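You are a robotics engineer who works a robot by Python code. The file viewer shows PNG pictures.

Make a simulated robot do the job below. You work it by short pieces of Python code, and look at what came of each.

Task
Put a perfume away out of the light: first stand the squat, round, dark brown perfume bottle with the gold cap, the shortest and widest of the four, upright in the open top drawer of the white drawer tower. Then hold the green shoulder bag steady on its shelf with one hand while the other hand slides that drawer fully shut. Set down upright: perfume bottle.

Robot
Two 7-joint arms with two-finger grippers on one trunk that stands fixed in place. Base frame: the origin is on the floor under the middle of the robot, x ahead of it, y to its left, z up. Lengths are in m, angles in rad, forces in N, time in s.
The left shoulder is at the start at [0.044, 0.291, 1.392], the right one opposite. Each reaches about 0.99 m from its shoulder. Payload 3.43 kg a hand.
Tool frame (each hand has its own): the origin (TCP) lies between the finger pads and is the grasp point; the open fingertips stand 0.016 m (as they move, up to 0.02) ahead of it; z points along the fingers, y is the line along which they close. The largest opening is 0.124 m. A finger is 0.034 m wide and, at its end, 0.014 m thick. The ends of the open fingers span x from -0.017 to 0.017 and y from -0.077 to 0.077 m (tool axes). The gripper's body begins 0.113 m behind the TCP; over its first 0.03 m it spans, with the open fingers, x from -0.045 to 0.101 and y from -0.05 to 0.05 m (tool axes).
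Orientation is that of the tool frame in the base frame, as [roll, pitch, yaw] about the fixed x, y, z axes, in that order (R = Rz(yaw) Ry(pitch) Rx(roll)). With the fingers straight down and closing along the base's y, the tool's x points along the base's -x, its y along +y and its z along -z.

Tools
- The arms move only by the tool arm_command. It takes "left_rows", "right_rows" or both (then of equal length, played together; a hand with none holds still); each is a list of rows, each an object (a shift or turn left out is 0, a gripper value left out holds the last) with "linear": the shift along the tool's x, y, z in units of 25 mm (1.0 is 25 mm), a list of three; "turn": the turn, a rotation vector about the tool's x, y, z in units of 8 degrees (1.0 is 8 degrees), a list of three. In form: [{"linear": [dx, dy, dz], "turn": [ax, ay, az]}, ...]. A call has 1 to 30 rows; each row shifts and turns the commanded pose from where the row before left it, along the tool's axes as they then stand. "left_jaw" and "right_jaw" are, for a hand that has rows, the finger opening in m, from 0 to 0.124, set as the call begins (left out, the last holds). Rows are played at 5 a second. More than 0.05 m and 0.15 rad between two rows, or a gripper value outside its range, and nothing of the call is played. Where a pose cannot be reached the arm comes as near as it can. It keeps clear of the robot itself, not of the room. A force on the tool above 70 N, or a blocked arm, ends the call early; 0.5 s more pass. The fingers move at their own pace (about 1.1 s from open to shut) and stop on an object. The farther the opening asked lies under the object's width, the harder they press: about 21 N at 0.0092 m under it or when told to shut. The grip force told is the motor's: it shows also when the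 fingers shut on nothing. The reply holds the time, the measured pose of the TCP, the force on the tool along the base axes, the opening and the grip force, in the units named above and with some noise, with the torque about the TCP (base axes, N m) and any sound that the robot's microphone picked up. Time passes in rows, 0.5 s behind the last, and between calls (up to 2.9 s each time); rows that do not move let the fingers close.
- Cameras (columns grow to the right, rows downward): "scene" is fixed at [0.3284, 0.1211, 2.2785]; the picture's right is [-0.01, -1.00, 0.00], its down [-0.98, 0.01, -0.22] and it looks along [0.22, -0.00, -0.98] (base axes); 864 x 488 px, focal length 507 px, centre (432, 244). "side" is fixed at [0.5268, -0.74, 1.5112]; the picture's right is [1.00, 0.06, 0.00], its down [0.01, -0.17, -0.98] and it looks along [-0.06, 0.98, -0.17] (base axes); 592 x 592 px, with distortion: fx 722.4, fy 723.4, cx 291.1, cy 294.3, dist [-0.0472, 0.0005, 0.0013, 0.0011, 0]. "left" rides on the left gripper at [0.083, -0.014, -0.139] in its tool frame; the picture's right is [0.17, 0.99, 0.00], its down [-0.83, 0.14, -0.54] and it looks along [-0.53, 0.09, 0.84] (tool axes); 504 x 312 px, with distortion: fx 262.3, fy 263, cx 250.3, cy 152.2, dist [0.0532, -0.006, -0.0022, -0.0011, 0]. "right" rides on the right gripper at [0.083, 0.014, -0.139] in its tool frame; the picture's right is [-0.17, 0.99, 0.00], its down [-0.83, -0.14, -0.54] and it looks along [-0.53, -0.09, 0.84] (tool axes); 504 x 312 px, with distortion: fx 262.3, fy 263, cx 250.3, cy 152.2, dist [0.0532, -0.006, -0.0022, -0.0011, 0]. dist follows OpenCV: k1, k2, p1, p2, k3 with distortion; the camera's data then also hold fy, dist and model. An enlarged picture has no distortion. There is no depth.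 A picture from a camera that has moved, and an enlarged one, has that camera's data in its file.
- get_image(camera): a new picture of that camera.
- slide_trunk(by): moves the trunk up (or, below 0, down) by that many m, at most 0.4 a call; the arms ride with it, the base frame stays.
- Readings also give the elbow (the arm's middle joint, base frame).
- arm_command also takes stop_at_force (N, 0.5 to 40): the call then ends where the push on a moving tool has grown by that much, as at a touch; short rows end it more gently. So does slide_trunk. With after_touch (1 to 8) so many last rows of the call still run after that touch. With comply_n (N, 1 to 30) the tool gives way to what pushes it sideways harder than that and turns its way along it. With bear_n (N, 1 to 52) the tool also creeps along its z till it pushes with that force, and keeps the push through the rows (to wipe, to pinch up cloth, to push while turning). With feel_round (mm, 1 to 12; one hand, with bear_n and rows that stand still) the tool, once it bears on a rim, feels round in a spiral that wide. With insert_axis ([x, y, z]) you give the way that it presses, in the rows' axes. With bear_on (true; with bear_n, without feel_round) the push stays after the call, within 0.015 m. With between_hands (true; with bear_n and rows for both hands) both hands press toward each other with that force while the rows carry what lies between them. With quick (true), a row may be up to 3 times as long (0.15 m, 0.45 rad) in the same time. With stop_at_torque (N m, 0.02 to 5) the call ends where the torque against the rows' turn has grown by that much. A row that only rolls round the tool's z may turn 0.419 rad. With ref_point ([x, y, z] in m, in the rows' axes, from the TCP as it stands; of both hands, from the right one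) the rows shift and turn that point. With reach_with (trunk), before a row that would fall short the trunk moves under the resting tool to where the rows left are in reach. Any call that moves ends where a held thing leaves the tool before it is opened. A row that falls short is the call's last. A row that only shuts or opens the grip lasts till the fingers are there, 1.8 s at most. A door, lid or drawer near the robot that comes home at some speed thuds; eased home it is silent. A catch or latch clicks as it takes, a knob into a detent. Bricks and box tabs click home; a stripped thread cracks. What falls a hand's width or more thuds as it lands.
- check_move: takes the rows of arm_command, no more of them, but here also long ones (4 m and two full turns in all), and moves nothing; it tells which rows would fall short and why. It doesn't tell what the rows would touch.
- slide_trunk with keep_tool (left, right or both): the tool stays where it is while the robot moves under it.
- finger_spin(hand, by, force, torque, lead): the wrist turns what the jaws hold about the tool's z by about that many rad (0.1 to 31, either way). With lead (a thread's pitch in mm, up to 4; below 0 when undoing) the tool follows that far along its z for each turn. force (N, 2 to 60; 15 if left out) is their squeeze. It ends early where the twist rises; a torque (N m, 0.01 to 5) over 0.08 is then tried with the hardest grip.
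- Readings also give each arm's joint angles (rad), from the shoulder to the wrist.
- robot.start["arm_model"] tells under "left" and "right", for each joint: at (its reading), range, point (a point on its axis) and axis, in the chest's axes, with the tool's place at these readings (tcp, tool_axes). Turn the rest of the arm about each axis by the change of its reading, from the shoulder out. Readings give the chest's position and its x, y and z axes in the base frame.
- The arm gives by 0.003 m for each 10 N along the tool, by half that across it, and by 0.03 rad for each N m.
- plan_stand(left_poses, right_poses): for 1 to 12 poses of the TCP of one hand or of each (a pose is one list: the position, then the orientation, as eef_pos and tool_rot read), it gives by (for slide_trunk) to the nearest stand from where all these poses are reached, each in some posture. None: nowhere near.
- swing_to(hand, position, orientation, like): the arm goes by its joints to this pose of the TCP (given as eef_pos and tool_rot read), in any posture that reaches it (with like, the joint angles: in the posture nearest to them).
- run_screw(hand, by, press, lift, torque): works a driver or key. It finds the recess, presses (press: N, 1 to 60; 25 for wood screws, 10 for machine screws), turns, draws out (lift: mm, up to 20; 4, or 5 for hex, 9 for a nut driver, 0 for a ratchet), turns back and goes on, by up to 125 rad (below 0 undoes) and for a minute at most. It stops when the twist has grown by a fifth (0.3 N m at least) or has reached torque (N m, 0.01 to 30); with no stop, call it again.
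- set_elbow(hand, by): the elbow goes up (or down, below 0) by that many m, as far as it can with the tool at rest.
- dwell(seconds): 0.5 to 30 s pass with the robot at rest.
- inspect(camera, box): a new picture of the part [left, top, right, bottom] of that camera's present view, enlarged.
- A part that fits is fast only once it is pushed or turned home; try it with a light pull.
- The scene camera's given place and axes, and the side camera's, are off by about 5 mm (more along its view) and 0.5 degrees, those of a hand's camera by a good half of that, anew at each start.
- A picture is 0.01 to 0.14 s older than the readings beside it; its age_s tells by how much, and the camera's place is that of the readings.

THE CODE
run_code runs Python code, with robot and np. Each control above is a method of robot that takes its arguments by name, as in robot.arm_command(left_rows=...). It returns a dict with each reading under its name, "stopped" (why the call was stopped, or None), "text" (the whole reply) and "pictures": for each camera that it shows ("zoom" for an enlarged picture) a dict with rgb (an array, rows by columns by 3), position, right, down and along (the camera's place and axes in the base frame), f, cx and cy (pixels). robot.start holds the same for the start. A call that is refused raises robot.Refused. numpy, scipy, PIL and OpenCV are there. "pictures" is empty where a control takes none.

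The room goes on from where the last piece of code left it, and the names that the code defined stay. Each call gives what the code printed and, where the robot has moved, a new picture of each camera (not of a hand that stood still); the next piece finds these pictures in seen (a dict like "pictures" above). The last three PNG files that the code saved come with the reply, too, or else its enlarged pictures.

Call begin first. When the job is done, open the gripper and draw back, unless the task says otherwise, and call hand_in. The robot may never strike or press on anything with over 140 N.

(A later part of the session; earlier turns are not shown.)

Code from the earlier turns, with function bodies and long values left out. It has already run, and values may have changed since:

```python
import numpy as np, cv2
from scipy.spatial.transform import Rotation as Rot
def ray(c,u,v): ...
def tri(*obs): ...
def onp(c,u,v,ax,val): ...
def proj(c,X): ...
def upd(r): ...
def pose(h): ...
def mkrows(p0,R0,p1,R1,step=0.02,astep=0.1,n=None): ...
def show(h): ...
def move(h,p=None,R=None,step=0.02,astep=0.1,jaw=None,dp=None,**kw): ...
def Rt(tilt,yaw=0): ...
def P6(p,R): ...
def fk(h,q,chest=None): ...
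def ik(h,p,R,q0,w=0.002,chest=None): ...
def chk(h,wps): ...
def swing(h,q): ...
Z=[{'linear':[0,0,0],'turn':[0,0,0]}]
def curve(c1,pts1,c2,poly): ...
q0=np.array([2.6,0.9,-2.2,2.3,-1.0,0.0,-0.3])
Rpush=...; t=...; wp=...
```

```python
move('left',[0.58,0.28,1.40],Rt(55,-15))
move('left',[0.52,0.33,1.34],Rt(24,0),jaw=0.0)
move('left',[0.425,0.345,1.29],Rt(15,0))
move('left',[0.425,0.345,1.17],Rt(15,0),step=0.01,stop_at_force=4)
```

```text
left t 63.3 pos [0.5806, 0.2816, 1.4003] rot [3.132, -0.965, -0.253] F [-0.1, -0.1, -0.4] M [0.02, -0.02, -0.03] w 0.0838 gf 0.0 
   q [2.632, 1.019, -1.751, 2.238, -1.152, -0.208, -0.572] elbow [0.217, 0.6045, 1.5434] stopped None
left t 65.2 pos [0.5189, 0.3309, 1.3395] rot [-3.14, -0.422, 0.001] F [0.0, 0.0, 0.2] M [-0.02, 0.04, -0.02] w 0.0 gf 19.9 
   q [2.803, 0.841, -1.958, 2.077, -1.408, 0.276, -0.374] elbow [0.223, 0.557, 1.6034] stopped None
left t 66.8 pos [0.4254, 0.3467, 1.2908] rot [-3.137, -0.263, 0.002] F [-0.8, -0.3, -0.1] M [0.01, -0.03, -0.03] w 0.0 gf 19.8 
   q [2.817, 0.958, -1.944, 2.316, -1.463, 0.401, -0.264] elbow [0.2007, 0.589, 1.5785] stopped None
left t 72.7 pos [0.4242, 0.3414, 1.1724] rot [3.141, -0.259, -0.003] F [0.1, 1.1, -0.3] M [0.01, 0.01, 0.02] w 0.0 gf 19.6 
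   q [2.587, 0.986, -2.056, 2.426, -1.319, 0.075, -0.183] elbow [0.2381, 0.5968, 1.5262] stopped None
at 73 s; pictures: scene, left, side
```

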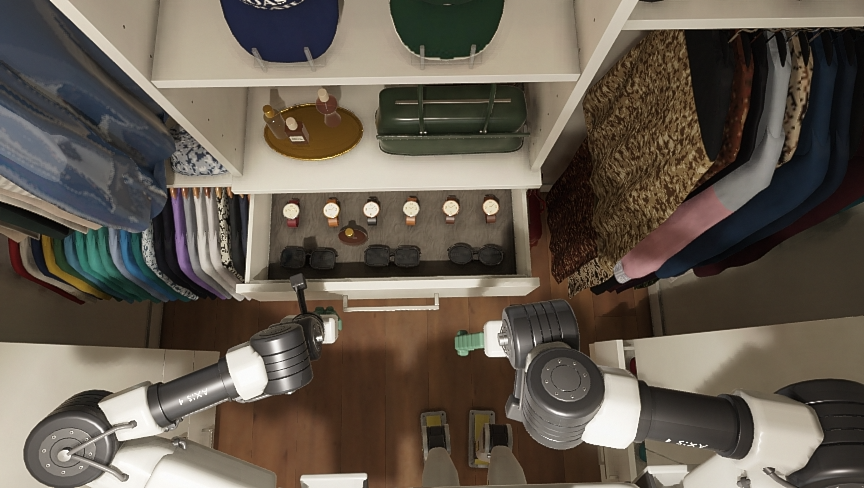

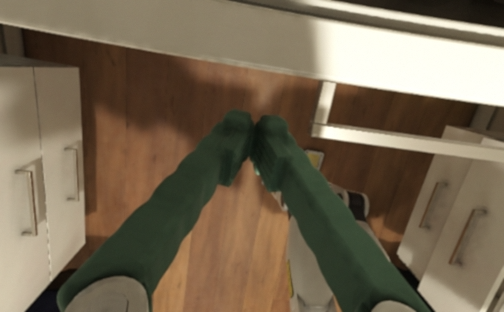

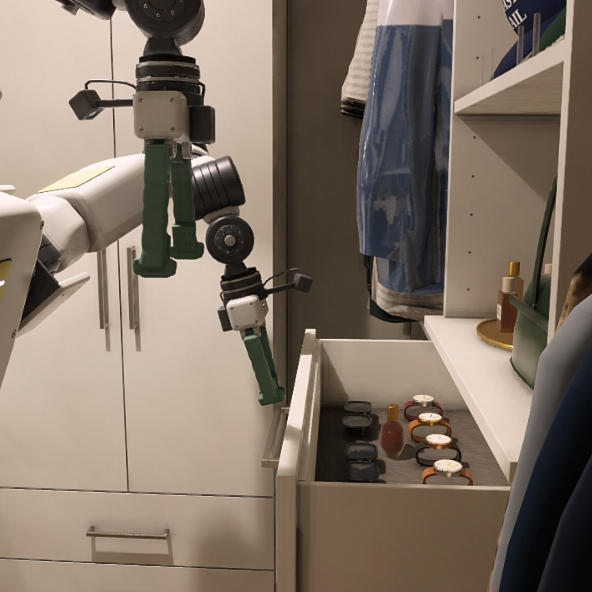

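```python
r=upd(robot.dwell(seconds=0.5))
p0,R0=pose('right')
pa=np.array([0.45,-0.02,1.43])
Ra=Rot.from_euler('y',-20,degrees=True).as_matrix()@R0@Rot.from_rotvec([0,0,np.pi/2]).as_matrix()
Rb=Rt(72,10)
wp=[(pa,Ra),([0.55,0.04,1.43],Rt(45,8)),([0.66,0.10,1.445],Rb),([0.77,0.12,1.41],Rb)]
t=chk('right',wp);print(t)
if t.startswith('every'):
    move('right',*wp[0],astep=0.12);move('right',*wp[1],astep=0.12,jaw=0.06)
```

```text
every row is in reach
right t 76.5 pos [0.4489, -0.0199, 1.4305] rot [2.794, 0.0, 1.566] F [-0.2, 0.4, -0.4] M [0.02, -0.04, -0.04] w 0.1242 gf 0.0 
   q [2.915, 0.094, -1.74, 1.726, -1.36, 0.654, -1.492] elbow [0.2482, -0.2965, 1.7159] stopped None
right t 79.5 pos [0.553, 0.0414, 1.4293] rot [-3.14, -0.785, 0.141] F [0.2, 0.2, -0.2] M [-0.01, -0.01, -0.05] w 0.0597 gf 0.1 
   q [2.8, 0.017, -1.735, 1.728, -1.292, 0.091, 0.049] elbow [0.2866, -0.2639, 1.6869] stopped None
at 79 s; pictures: scene, right, side
```

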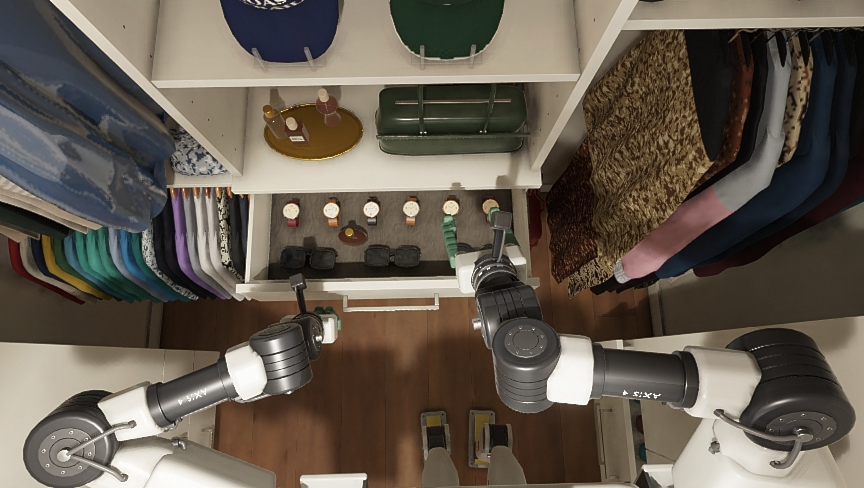

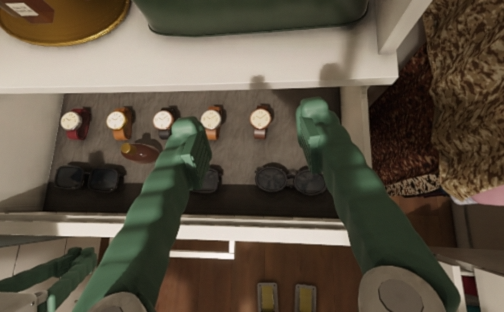

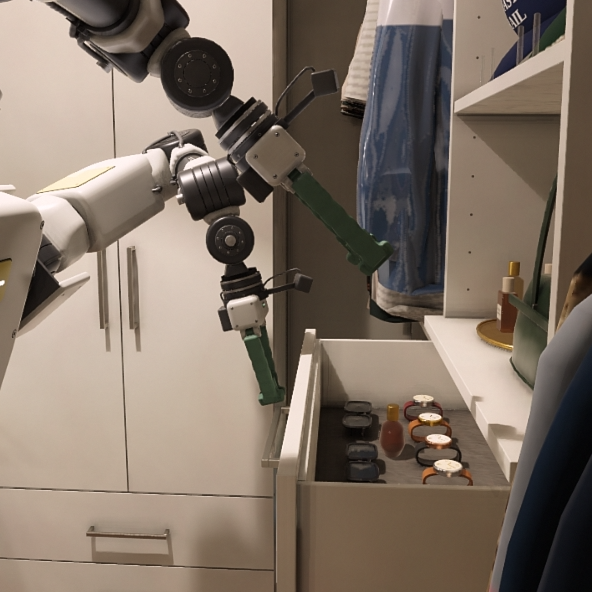

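```python
move('right',[0.66,0.10,1.44],Rb)
G=robot.get_image(camera='right')['pictures']['right']
move('right',[0.70,0.112,1.43],Rb,step=0.01)
zG=robot.inspect(camera='right',box=[150,20,350,200])['pictures']['zoom']
zH=robot.inspect(camera='side',box=[430,180,590,340])['pictures']['zoom']
```

```text
right t 81.7 pos [0.6592, 0.1008, 1.4412] rot [3.13, -1.256, 0.187] F [-0.3, 0.6, -0.4] M [-0.01, -0.01, 0.0] w 0.0597 gf 0.0 
   q [2.635, -0.117, -1.852, 1.604, -1.182, -0.527, 0.017] elbow [0.3314, -0.2157, 1.6365] stopped None
right t 83.2 pos [0.7003, 0.11, 1.4301] rot [-3.125, -1.256, 0.164] F [0.4, 0.0, 0.0] M [0.02, -0.03, 0.0] w 0.0597 gf 0.0 
   q [2.522, -0.122, -1.82, 1.454, -1.129, -0.583, -0.152] elbow [0.3565, -0.2118, 1.6028] stopped None
at 83 s; pictures: scene, right, side, 122_zoom.png, 123_zoom.png
```

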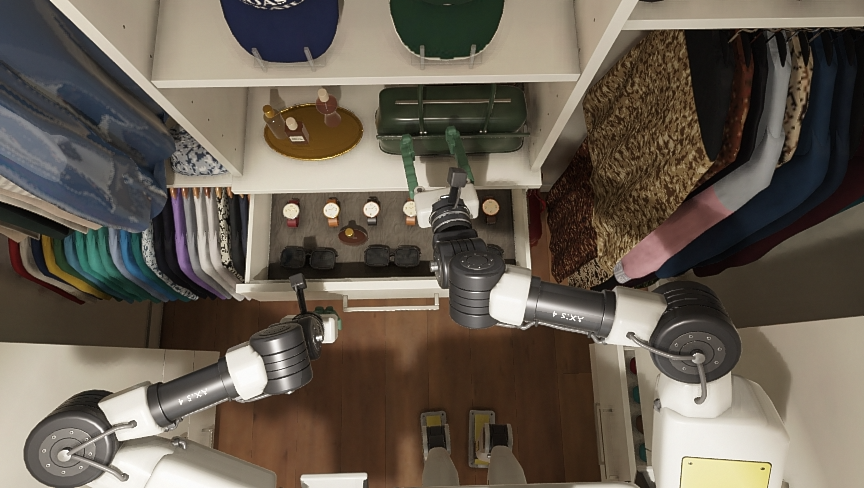

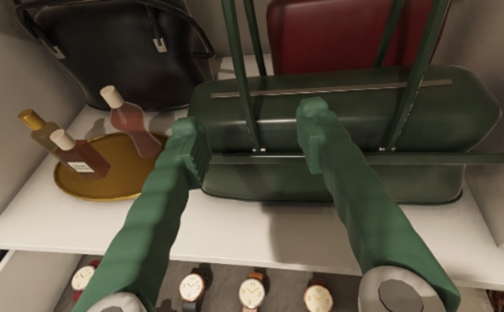

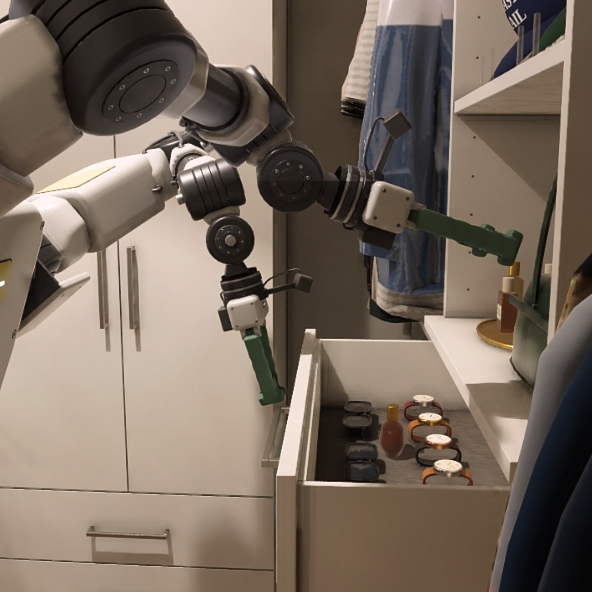

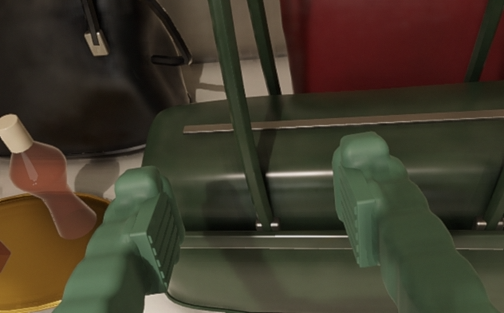

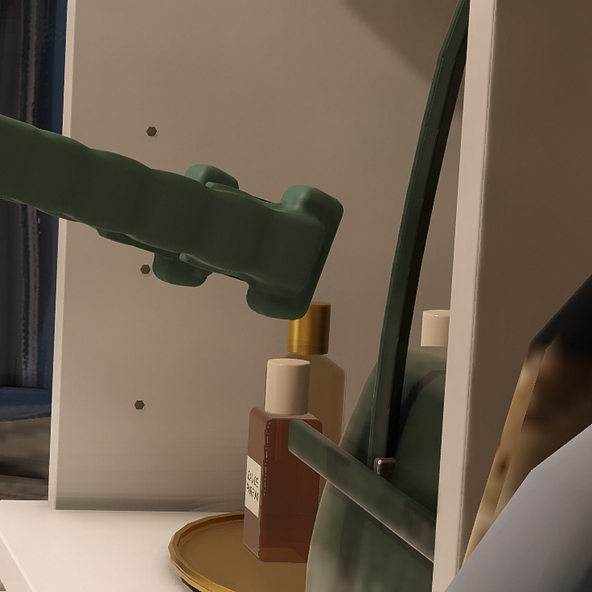

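```python
print('buckle',tri((zG,267,227),(zH,385,465)))
curve(zG,[(258,190),(246,140),(236,90),(227,45),(219,5)],zH,[(384,450),(392,360),(403,280),(417,200),(440,100)])
p,R=pose('right')
for y in (0.044,0.03,-0.03,-0.044):
    print(y,[proj(zH,p+R@np.array([x,y,0.019])) for x in (-0.019,0.019)],[proj(zG,p+R@np.array([x,y,0.019])) for x in (-0.019,0.019)])
print('bag shoulder',[onp(zH,u,v,1,0.2) for u,v in [(340,450),(360,395),(378,362),(410,349)]])
```

```text
buckle (array([0.7642, 0.1219, 1.347 ]), [0.0021, 0.0021])
   (array([0.7664, 0.1236, 1.3728]), [0.0001, 0.0001])
   (array([0.7687, 0.1247, 1.4061]), [0.0001, 0.0001])
   (array([0.7717, 0.125 , 1.4327]), [0.0001, 0.0001])
   (array([0.775 , 0.1255, 1.4527]), [0.0, 0.0])
   (array([0.7779, 0.1261, 1.4674]), [0.0008, 0.0008])
0.044 [array([290.1, 309.8]), array([333.9, 190.7])] [array([366.4, 214.7]), array([362.6, 124.6])]
0.03 [array([271.4, 303.6]), array([314.3, 186.6])] [array([331.4, 219.8]), array([323.4, 131. ])]
-0.03 [array([197.8, 279.6]), array([237.4, 170.3])] [array([186.5, 240.8]), array([161.7, 157.1])]
-0.044 [array([182.1, 274.4]), array([221. , 166.8])] [array([153.8, 245.6]), array([125.3, 163. ])]
bag shoulder [array([0.7715, 0.2   , 1.3387]), array([0.7774, 0.2   , 1.3586]), array([0.783 , 0.2   , 1.3705]), array([0.7938, 0.2   , 1.3753])]
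at 83 s; pictures: none, as the robot has not moved
```

```python
move('right',[0.735,0.119,1.419],Rb,step=0.008,jaw=0.045,stop_at_force=3)
move('right',[0.765,0.124,1.410],Rb,step=0.005,stop_at_force=3)
zG=robot.inspect(camera='right',box=[170,60,330,200])['pictures']['zoom']
zH=robot.inspect(camera='side',box=[430,180,590,340])['pictures']['zoom']
```

```text
right t 85.4 pos [0.7338, 0.1191, 1.4205] rot [3.126, -1.255, 0.182] F [-0.1, 0.3, 0.3] M [0.01, -0.06, 0.0] w 0.0451 gf 0.0 
   q [2.407, -0.14, -1.763, 1.307, -1.089, -0.642, -0.33] elbow [0.376, -0.2066, 1.5657] stopped None
right t 87.3 pos [0.7635, 0.1248, 1.4092] rot [3.132, -1.261, 0.178] F [0.0, 0.2, 0.6] M [0.02, -0.03, 0.0] w 0.0451 gf 0.1 
   q [2.323, -0.148, -1.74, 1.19, -0.993, -0.67, -0.49] elbow [0.3911, -0.2036, 1.5423] stopped None
at 87 s; pictures: scene, right, side, 127_zoom.png, 128_zoom.png
```

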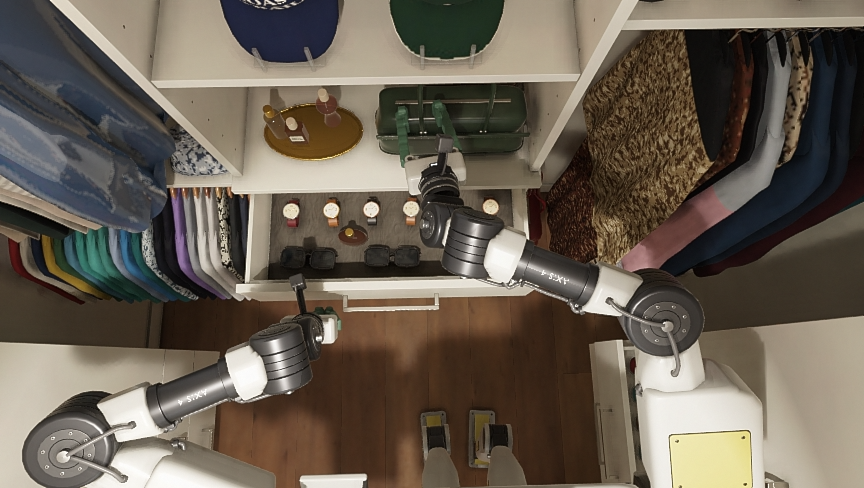

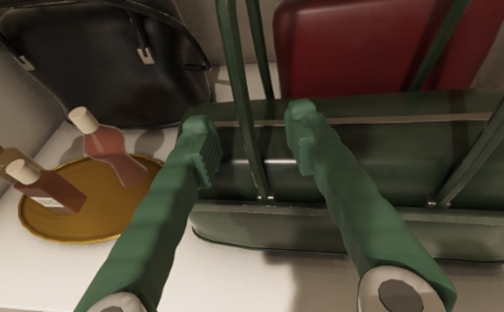

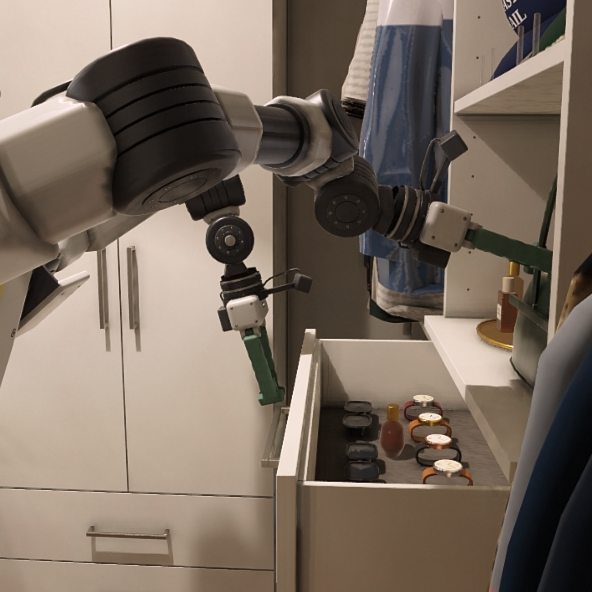

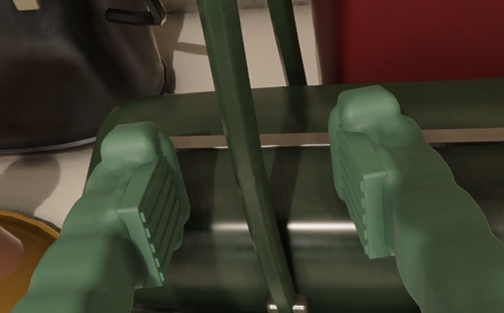

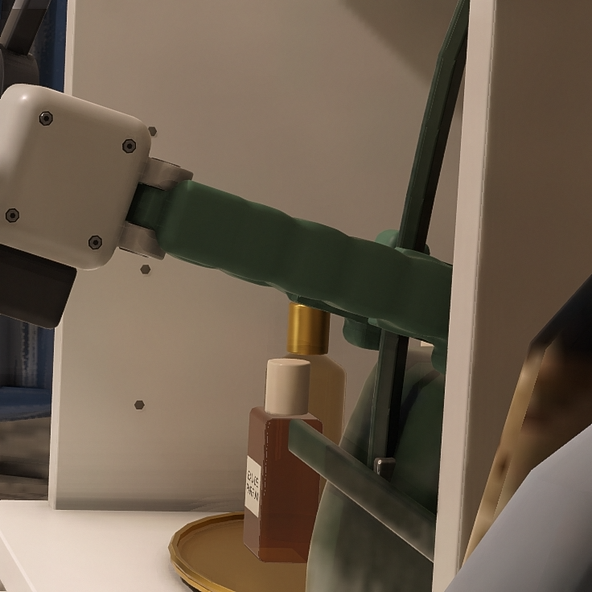

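```python
r=upd(robot.arm_command(right_rows=Z*3,right_jaw=0.02));show('right')
r=upd(robot.arm_command(right_rows=Z*5,right_jaw=0.0));show('right');print(r.get('right_mean force'))
zG=robot.inspect(camera='right',box=[170,60,330,200])['pictures']['zoom']
zbag2=robot.inspect(camera='scene',box=[365,70,545,175])['pictures']['zoom']
```

```text
right t 88.4 pos [0.7634, 0.1248, 1.4093] rot [3.132, -1.261, 0.178] F [0.6, -0.1, 0.4] M [0.0, 0.01, -0.03] w 0.0195 gf 0.1 
   q [2.325, -0.148, -1.738, 1.19, -0.993, -0.67, -0.489] elbow [0.3911, -0.2036, 1.5423] stopped None
right t 90.0 pos [0.764, 0.1246, 1.4091] rot [3.132, -1.261, 0.178] F [0.5, -0.1, 0.0] M [-0.01, 0.02, 0.06] w 0.0023 gf 17.7 
   q [2.323, -0.148, -1.74, 1.19, -0.993, -0.67, -0.49] elbow [0.3911, -0.2036, 1.5423] stopped None
[0.23, -0.16, -0.01]
at 90 s; pictures: scene, right, side, 132_zoom.png, 133_zoom.png
```

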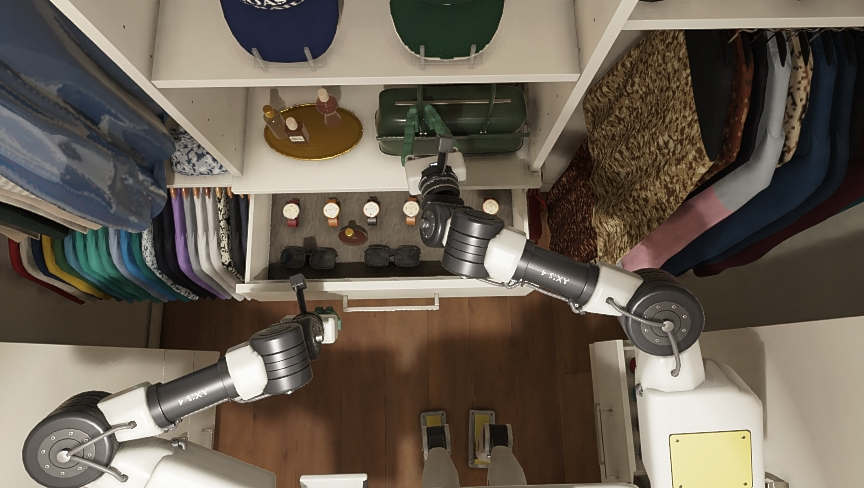

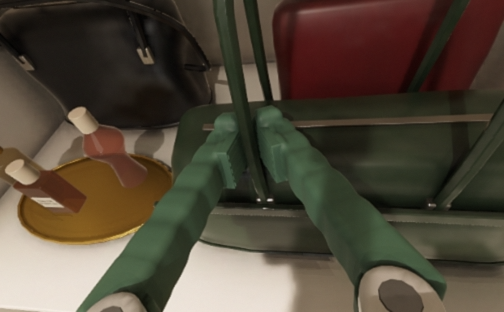

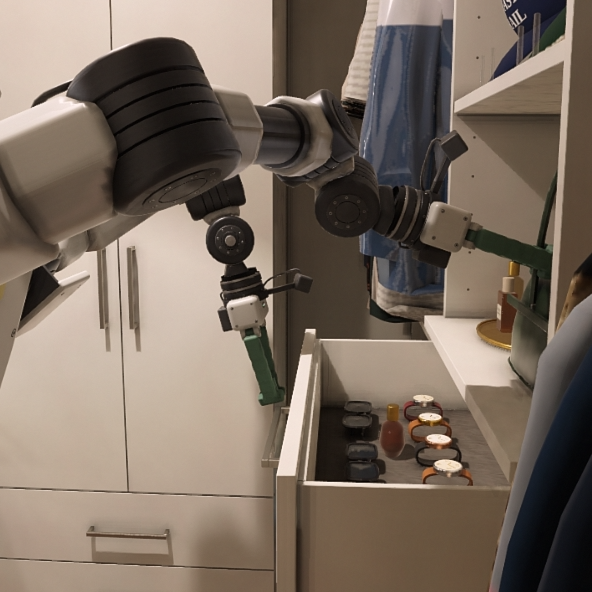

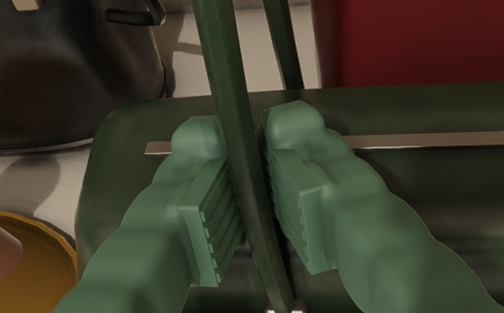

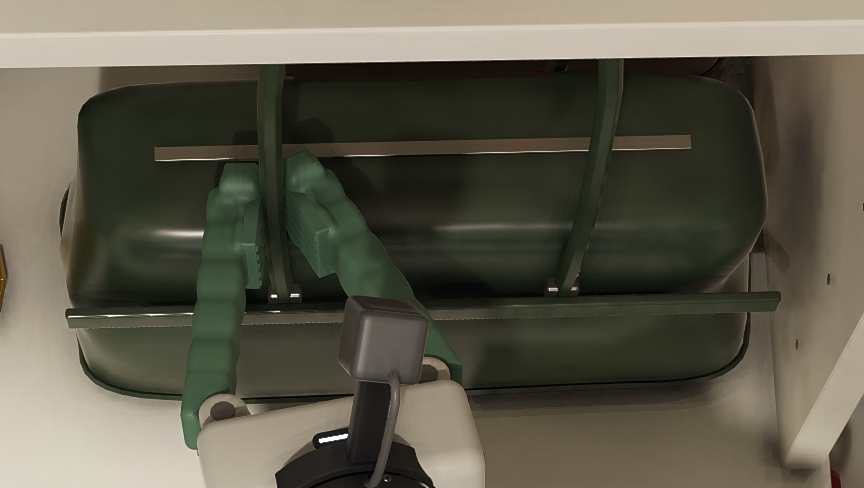

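```python
r=upd(robot.dwell(seconds=1.5));show('right');print(r['right_mean force'])
move('right',dp=[0,0,-0.0015],step=0.0008)
r=upd(robot.dwell(seconds=1.0));show('right');print(r['right_mean force'])
zG=robot.inspect(camera='right',box=[170,60,330,200])['pictures']['zoom']
```

```text
right t 91.5 pos [0.764, 0.1246, 1.4091] rot [3.132, -1.261, 0.178] F [-1.4, -0.1, 0.3] M [0.0, 0.01, 0.02] w 0.0023 gf 17.7 
   q [2.323, -0.148, -1.74, 1.19, -0.993, -0.67, -0.49] elbow [0.3911, -0.2036, 1.5423] stopped None
[-0.05, 0.24, 0.13]
right t 92.0 pos [0.7639, 0.1246, 1.4091] rot [3.135, -1.262, 0.178] F [0.9, 0.5, 4.8] M [0.0, 0.0, 0.01] w 0.0023 gf 17.3 
   q [2.323, -0.148, -1.74, 1.19, -0.991, -0.672, -0.49] elbow [0.3895, -0.2018, 1.5406] stopped None
right t 93.0 pos [0.7639, 0.1246, 1.4091] rot [3.136, -1.262, 0.177] F [0.6, 1.6, 5.2] M [-0.01, 0.01, -0.01] w 0.0023 gf 17.2 
   q [2.323, -0.148, -1.74, 1.19, -0.99, -0.674, -0.49] elbow [0.3895, -0.2018, 1.5406] stopped None
[0.96, 0.38, 5.02]
at 93 s; pictures: scene, side, 138_zoom.png
```

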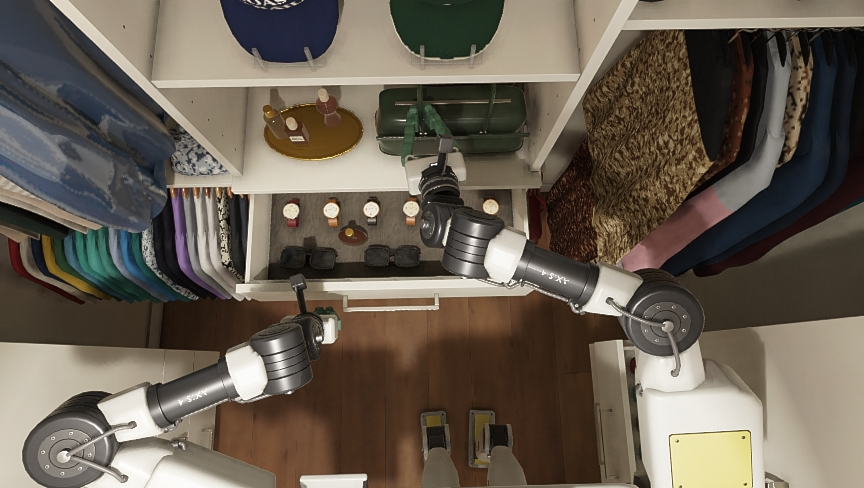

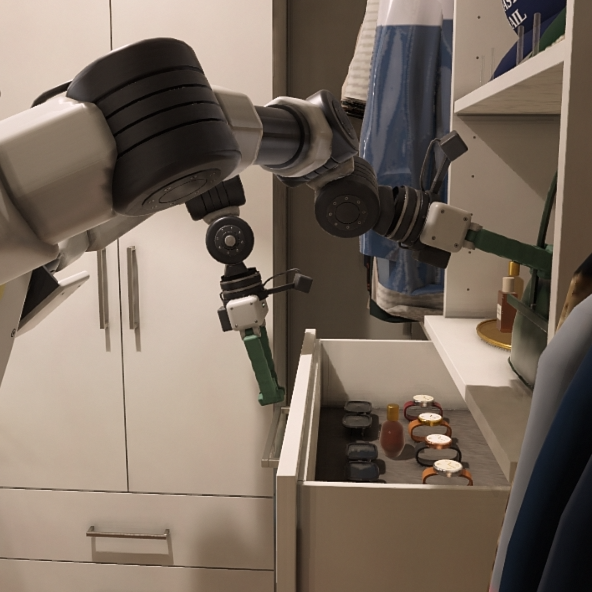

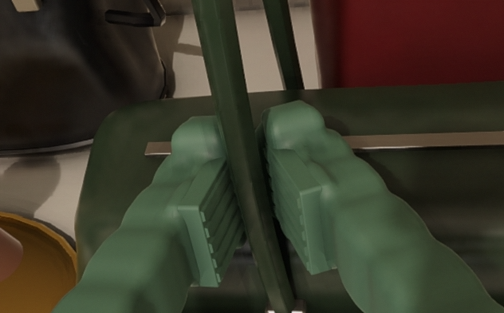

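```python
print(chk('left',[([0.50,0.347,1.17],Rt(22)),([0.60,0.347,1.17],Rt(33)),([0.70,0.347,1.17],Rt(40))]))
r=move('left',[0.51,0.347,1.17],Rt(23),step=0.0035,stop_at_force=25);show('right')
print([l for l in r['text'].split('\n') if 'sound' in l or 'reach' in l or 'heard' in l])
```

```text
every row is in reach
left t 98.4 pos [0.5091, 0.348, 1.1687] rot [3.136, -0.399, -0.004] F [-4.1, 0.1, -0.1] M [-0.02, 0.07, -0.01] w 0.0 gf 15.3 
   q [2.449, 0.955, -2.07, 2.224, -1.222, -0.119, -0.354] elbow [0.2551, 0.5898, 1.5153] stopped None
right t 98.4 pos [0.764, 0.1257, 1.4093] rot [3.138, -1.262, 0.176] F [-1.4, 2.2, 4.1] M [0.02, 0.04, -0.03] w 0.0023 gf 17.0 
   q [2.269, -0.143, -1.716, 1.182, -0.979, -0.703, -0.531] elbow [0.3903, -0.2006, 1.5382] stopped None
[]
at 98 s; pictures: scene, left, side
```

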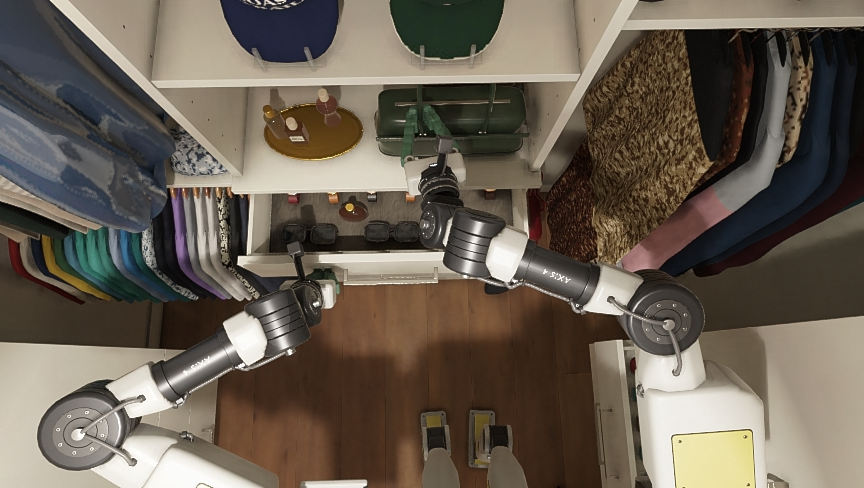

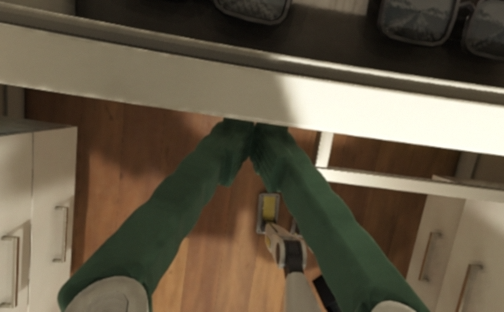

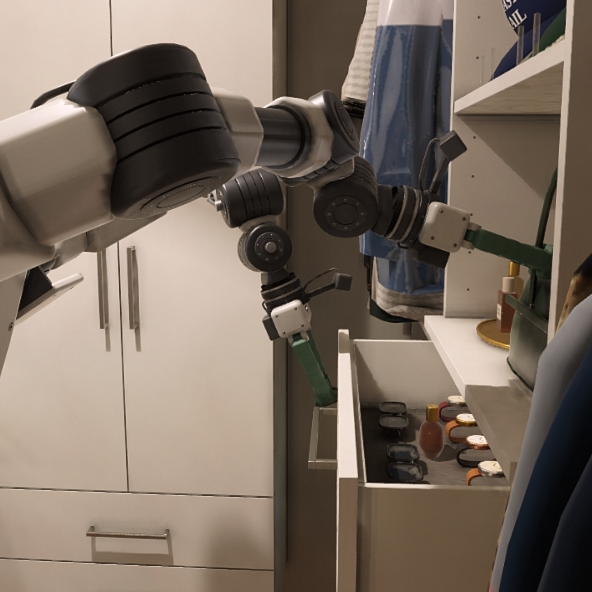

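```python
r=move('left',[0.585,0.347,1.17],Rt(33),step=0.0035,stop_at_force=20);show('right')
zG=robot.inspect(camera='right',box=[170,60,330,200])['pictures']['zoom']
zs=robot.inspect(camera='side',box=[370,320,540,490])['pictures']['zoom']
zbag2=robot.inspect(camera='scene',box=[365,70,545,175])['pictures']['zoom']
```

```text
left t 103.2 pos [0.5854, 0.3468, 1.1707] rot [3.141, -0.575, 0.004] F [-3.1, -0.6, -1.3] M [0.01, 0.04, -0.06] w 0.0 gf 19.7 
   q [2.389, 0.916, -2.08, 2.098, -1.098, -0.302, -0.447] elbow [0.2752, 0.5792, 1.5057] stopped None
right t 103.2 pos [0.7641, 0.1256, 1.4092] rot [3.14, -1.262, 0.176] F [-1.8, 2.0, 3.2] M [0.02, 0.02, -0.01] w 0.0023 gf 17.1 
   q [2.276, -0.143, -1.709, 1.183, -0.986, -0.703, -0.529] elbow [0.3922, -0.2061, 1.5375] stopped None
at 103 s; pictures: scene, left, side, 144_zoom.png, 145_zoom.png, 146_zoom.png
```

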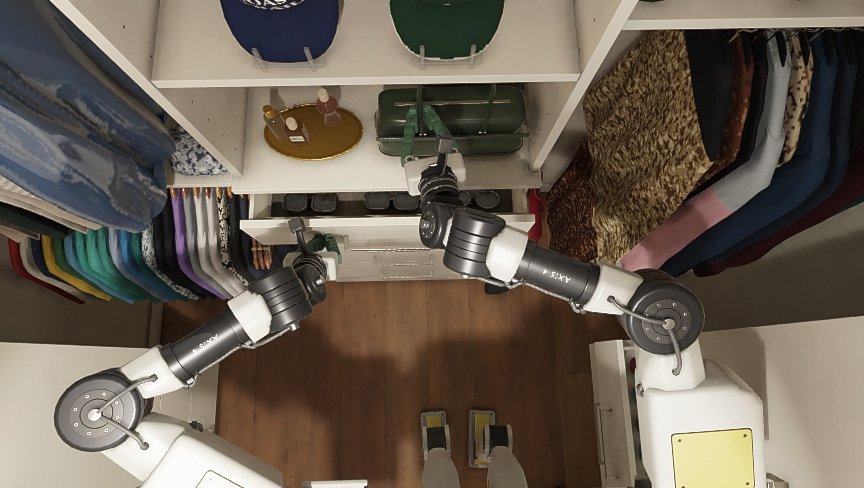

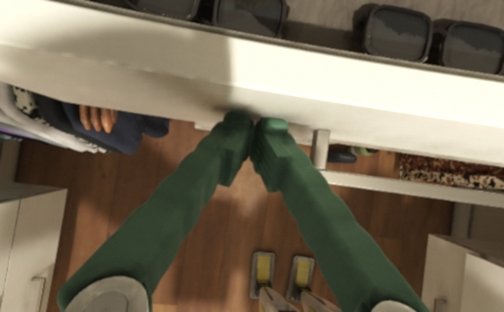

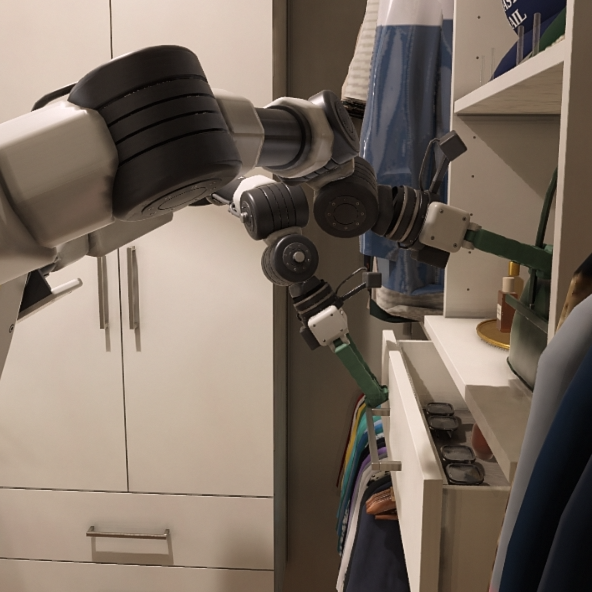

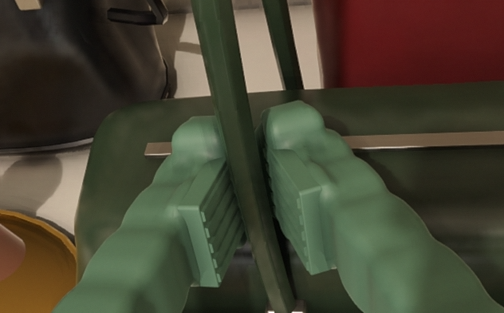

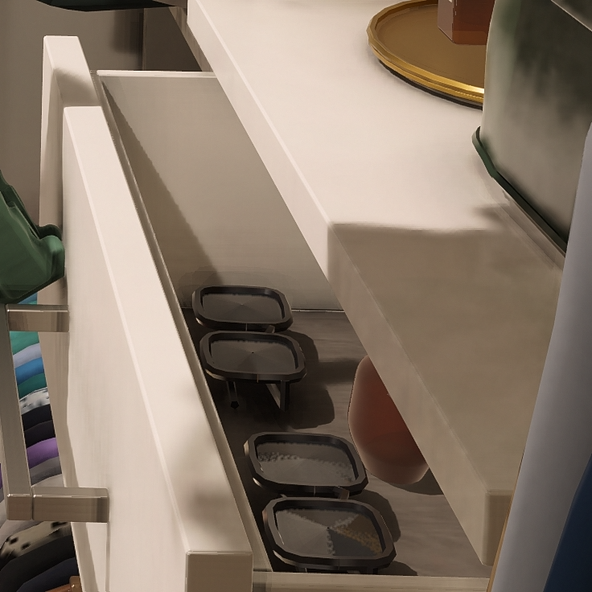

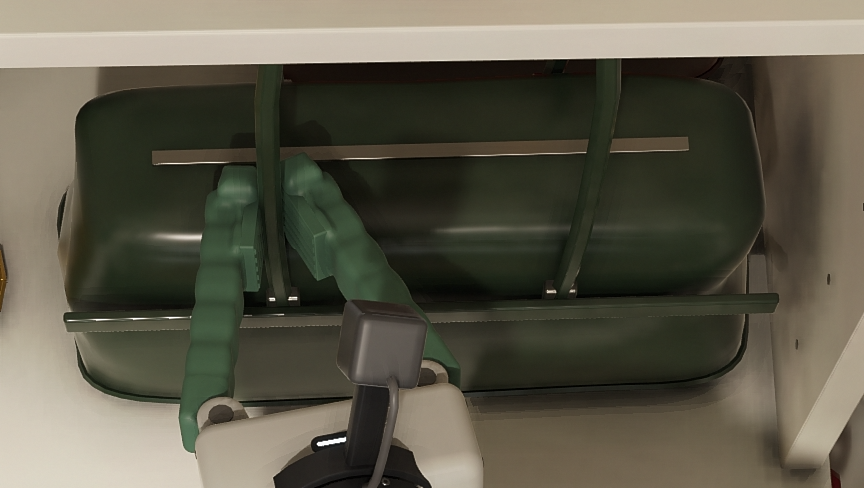

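```python
r=move('left',[0.655,0.347,1.168],Rt(41),step=0.003,stop_at_force=10);show('right')
if not r['stopped']:
    p,_=pose('left')
    r=move('left',[0.70,p[1],p[2]],step=0.0016,stop_at_force=10);show('right')
print(r['text'])
zs=robot.inspect(camera='side',box=[370,300,592,592])['pictures']['zoom']
```

```text
left t 108.4 pos [0.6553, 0.3466, 1.1687] rot [3.141, -0.724, 0.006] F [-2.1, 1.6, 1.2] M [-0.03, -0.01, 0.0] w 0.0 gf 19.6 
   q [2.257, 0.881, -2.07, 1.944, -0.922, -0.447, -0.602] elbow [0.2906, 0.5672, 1.4899] stopped None
right t 108.4 pos [0.765, 0.1254, 1.4093] rot [-3.141, -1.265, 0.171] F [0.7, 2.2, 6.5] M [0.04, 0.0, -0.02] w 0.0023 gf 16.8 
   q [2.251, -0.145, -1.724, 1.175, -0.963, -0.703, -0.536] elbow [0.3917, -0.2025, 1.5403] stopped None
left t 111.7 pos [0.6706, 0.3465, 1.1688] rot [-3.138, -0.719, 0.0] F [-3.2, 0.4, 0.5] M [-0.01, -0.02, 0.01] w 0.0 gf 14.8 
   q [2.239, 0.859, -2.058, 1.883, -0.909, -0.421, -0.635] elbow [0.2988, 0.5629, 1.4894] stopped stopped in row 14 (left hand): the force on the tool changed by as much as was asked; the commanded pose now lies on the row's line, as far along as the tool got
right t 111.7 pos [0.7649, 0.1253, 1.4093] rot [3.137, -1.26, 0.176] F [-1.5, 0.6, 3.1] M [0.04, 0.03, 0.0] w 0.0023 gf 17.5 
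   q [2.251, -0.147, -1.724, 1.171, -0.967, -0.7, -0.538] elbow [0.3904, -0.2018, 1.5405] stopped stopped in row 14 (left hand): the force on the tool changed by as much as was asked; the commanded pose now lies on the row's line, as far along as the tool got
clock: 111.7
left_eef_pos: [0.6706, 0.3465, 1.1688]
left_tool_rot: [-3.138, -0.719, 0.0]
left_ft_force: [-3.2, 0.4, 0.5]
left_moment: [-0.01, -0.02, 0.01]
left_grip_width: 0.0
left_gripper_force: 14.8
left_joint angles: [2.239, 0.859, -2.058, 1.883, -0.909, -0.421, -0.635]
left_elbow: [0.2988, 0.5629, 1.4894]
right_eef_pos: [0.7649, 0.1253, 1.4093]
right_tool_rot: [3.137, -1.26, 0.176]
right_ft_force: [-1.5, 0.6, 3.1]
right_moment: [0.04, 0.03, 0.0]
right_grip_width: 0.0023
right_gripper_force: 17.5
right_joint angles: [2.251, -0.147, -1.724, 1.171, -0.967, -0.7, -0.538]
right_elbow: [0.3904, -0.2018, 1.5405]
left joints allow a turn about the tool's z of: [2.443, -3.665]
trunk travel left (down, up): [-0.544, 0.046]
chest position: [0.0202, 0.0002, 1.4039]
chest axes: [[0.96, 0.0, -0.2799], [0.0, 1.0, 0.0], [0.2799, 0.0, 0.96]]
stopped in row 14 (left hand): the force on the tool changed by as much as was asked; the commanded pose now lies on the row's line, as far along as the tool got
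at 112 s; pictures: scene, left, side, 150_zoom.png
```

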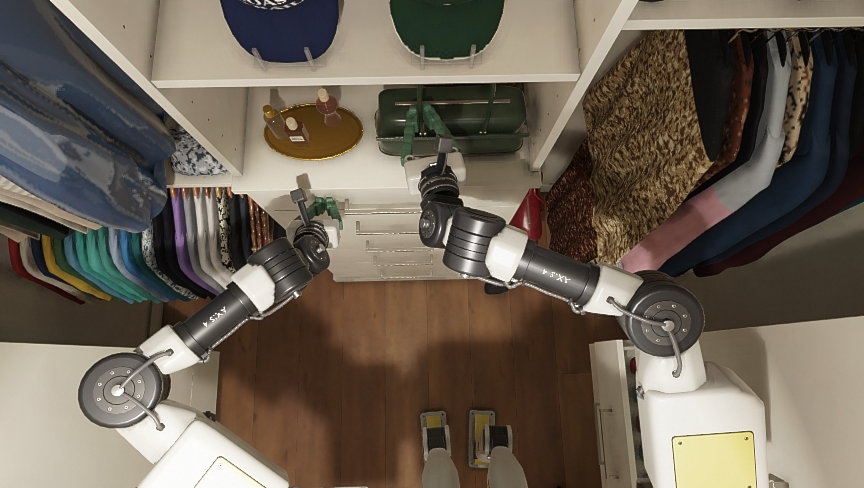

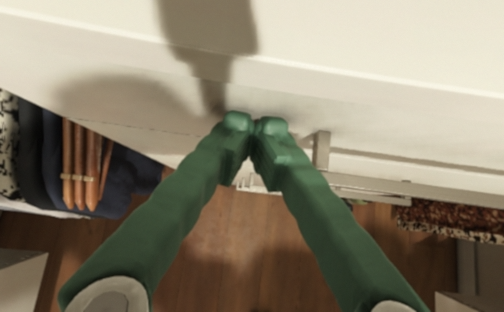

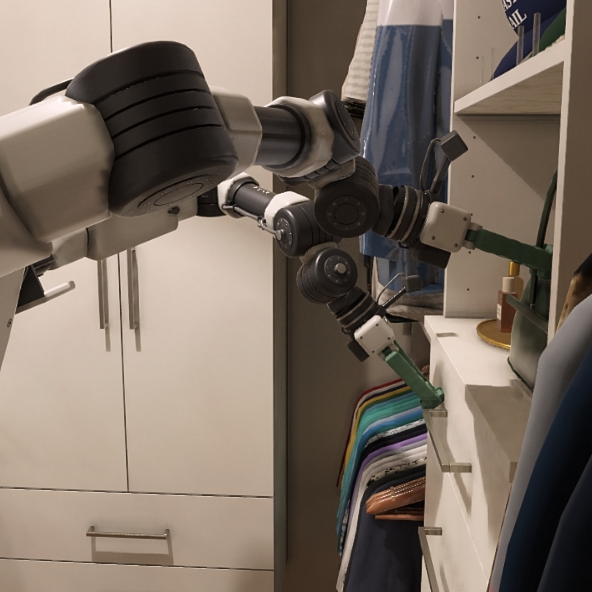

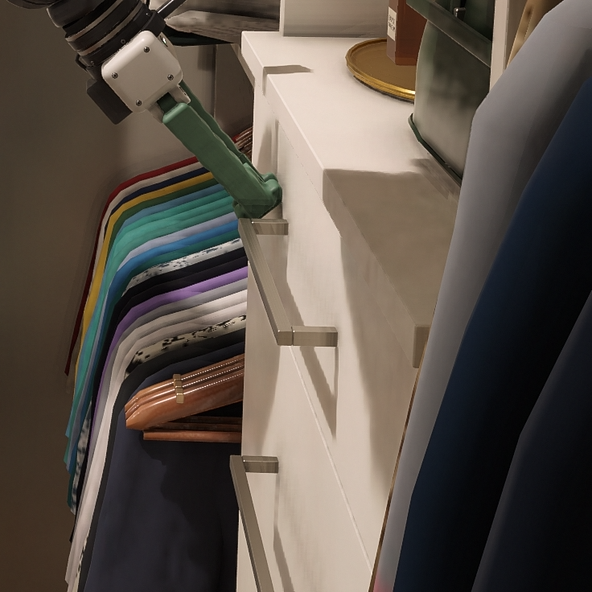

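```python
r=move('left',dp=[0.006,0,0],step=0.0008,stop_at_force=14)
r=upd(robot.dwell(seconds=1.0));show('left');show('right');print(r['left_mean force'])
zs=robot.inspect(camera='side',box=[400,400,530,592])['pictures']['zoom']
zt=robot.inspect(camera='scene',box=[300,180,480,290])['pictures']['zoom']
```

```text
left t 113.9 pos [0.6707, 0.3465, 1.169] rot [-3.136, -0.716, -0.003] F [-5.5, 0.2, 2.2] M [-0.02, -0.05, -0.01] w 0.0 gf 15.3 
   q [2.238, 0.859, -2.053, 1.881, -0.915, -0.419, -0.637] elbow [0.3022, 0.5609, 1.487] stopped stopped in row 8 (left hand): the force on the tool changed by as much as was asked; the commanded pose now lies on the row's line, as far along as the tool got
left t 114.9 pos [0.6706, 0.3464, 1.1689] rot [-3.137, -0.716, -0.001] F [-4.9, 1.4, 1.6] M [0.0, -0.01, 0.02] w 0.0 gf 15.5 
   q [2.238, 0.857, -2.053, 1.883, -0.916, -0.419, -0.632] elbow [0.3022, 0.5609, 1.487] stopped None
right t 114.9 pos [0.7652, 0.126, 1.4098] rot [3.135, -1.263, 0.18] F [0.6, 1.2, 1.9] M [0.02, 0.01, 0.0] w 0.0023 gf 17.5 
   q [2.251, -0.148, -1.726, 1.169, -0.963, -0.7, -0.538] elbow [0.3853, -0.2047, 1.5426] stopped None
[-5.1, 1.69, 1.53]
at 115 s; pictures: scene, side, 154_zoom.png, 155_zoom.png
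```

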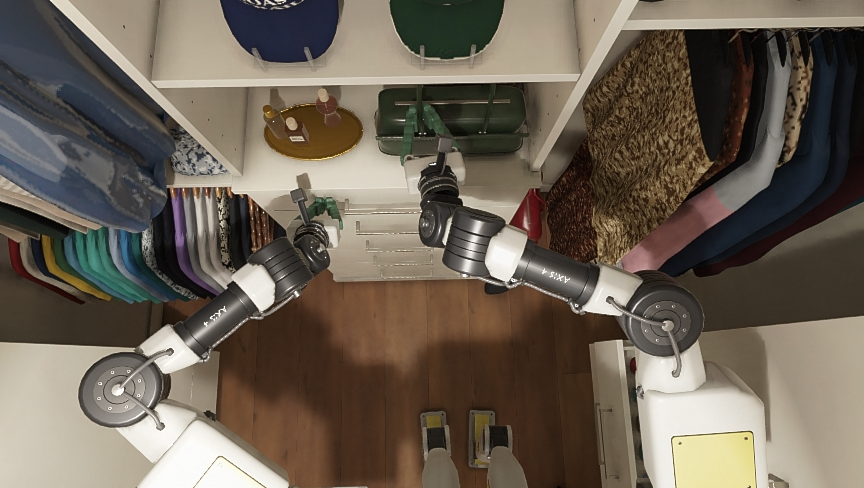

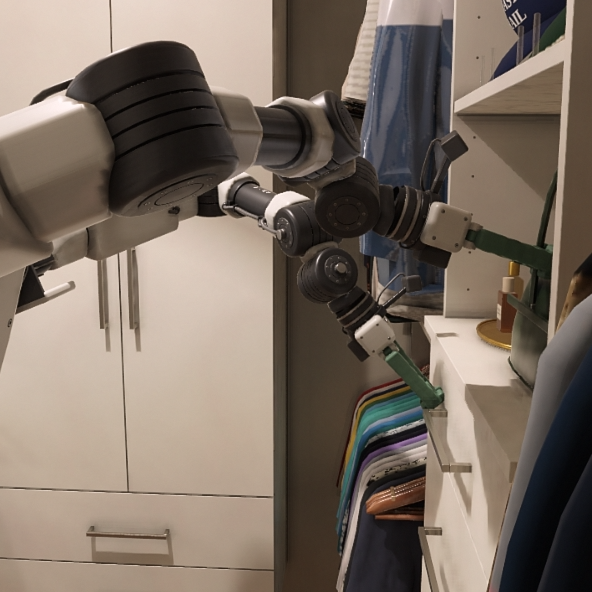

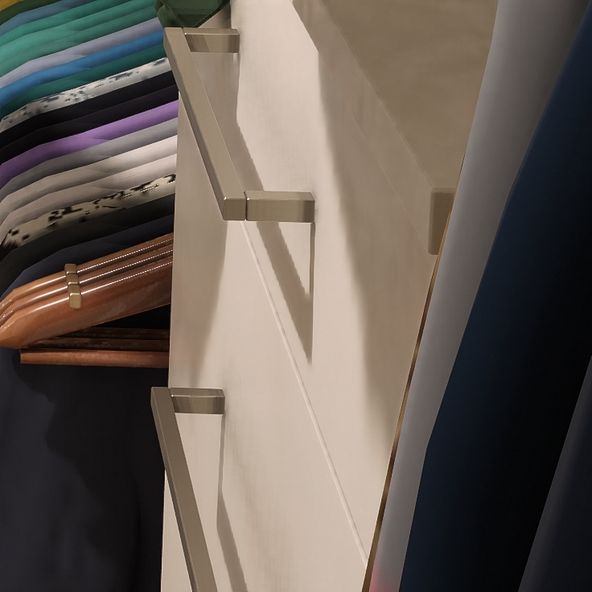

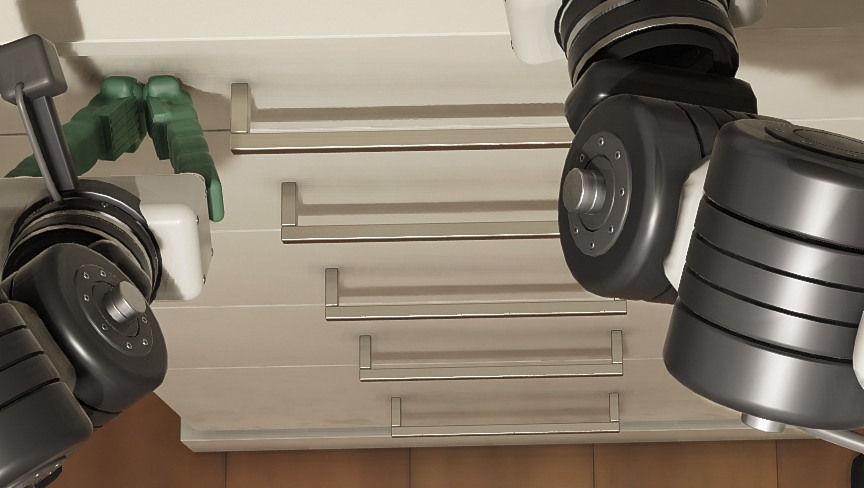

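```python
print('top post',onp(zs,239,31,1,0.30),'second post',onp(zs,224,391,1,0.30))
move('left',dp=[-0.015,0,0],step=0.004)
move('left',[0.55,0.36,1.22],Rt(28),step=0.012)
move('right',dp=[0,0,0.0007],step=0.0007)
r=upd(robot.arm_command(right_rows=Z*5,right_jaw=0.045));show('right')
zG=robot.inspect(camera='right',box=[170,60,330,200])['pictures']['zoom']
```

```text
top post [0.6958 0.3    1.1553] second post [0.6954 0.3    0.9655]
left t 116.2 pos [0.658, 0.347, 1.1684] rot [-3.139, -0.716, -0.001] F [-1.0, 0.6, -0.3] M [-0.01, -0.03, -0.01] w 0.0 gf 20.1 
   q [2.244, 0.881, -2.049, 1.93, -0.934, -0.436, -0.614] elbow [0.2921, 0.5742, 1.4859] stopped None
left t 118.8 pos [0.5505, 0.3617, 1.2188] rot [-3.14, -0.496, 0.003] F [0.1, 0.1, -0.8] M [0.01, -0.02, -0.01] w 0.0 gf 19.7 
   q [2.473, 0.977, -1.977, 2.145, -1.274, -0.117, -0.431] elbow [0.2471, 0.593, 1.5206] stopped None
right t 119.3 pos [0.7665, 0.1255, 1.4069] rot [3.134, -1.259, 0.178] F [-1.5, 0.7, -0.3] M [0.02, 0.03, -0.01] w 0.001 gf 15.8 
   q [2.274, -0.148, -1.726, 1.173, -0.974, -0.691, -0.529] elbow [0.3921, -0.2007, 1.5382] stopped None
right t 120.8 pos [0.7669, 0.1269, 1.4078] rot [3.136, -1.259, 0.179] F [-0.4, 2.0, 0.7] M [0.01, -0.02, 0.0] w 0.0447 gf 0.1 
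   q [2.276, -0.148, -1.726, 1.173, -0.976, -0.691, -0.529] elbow [0.3921, -0.2007, 1.5382] stopped None
at 121 s; pictures: scene, right, left, side, 161_zoom.png
```

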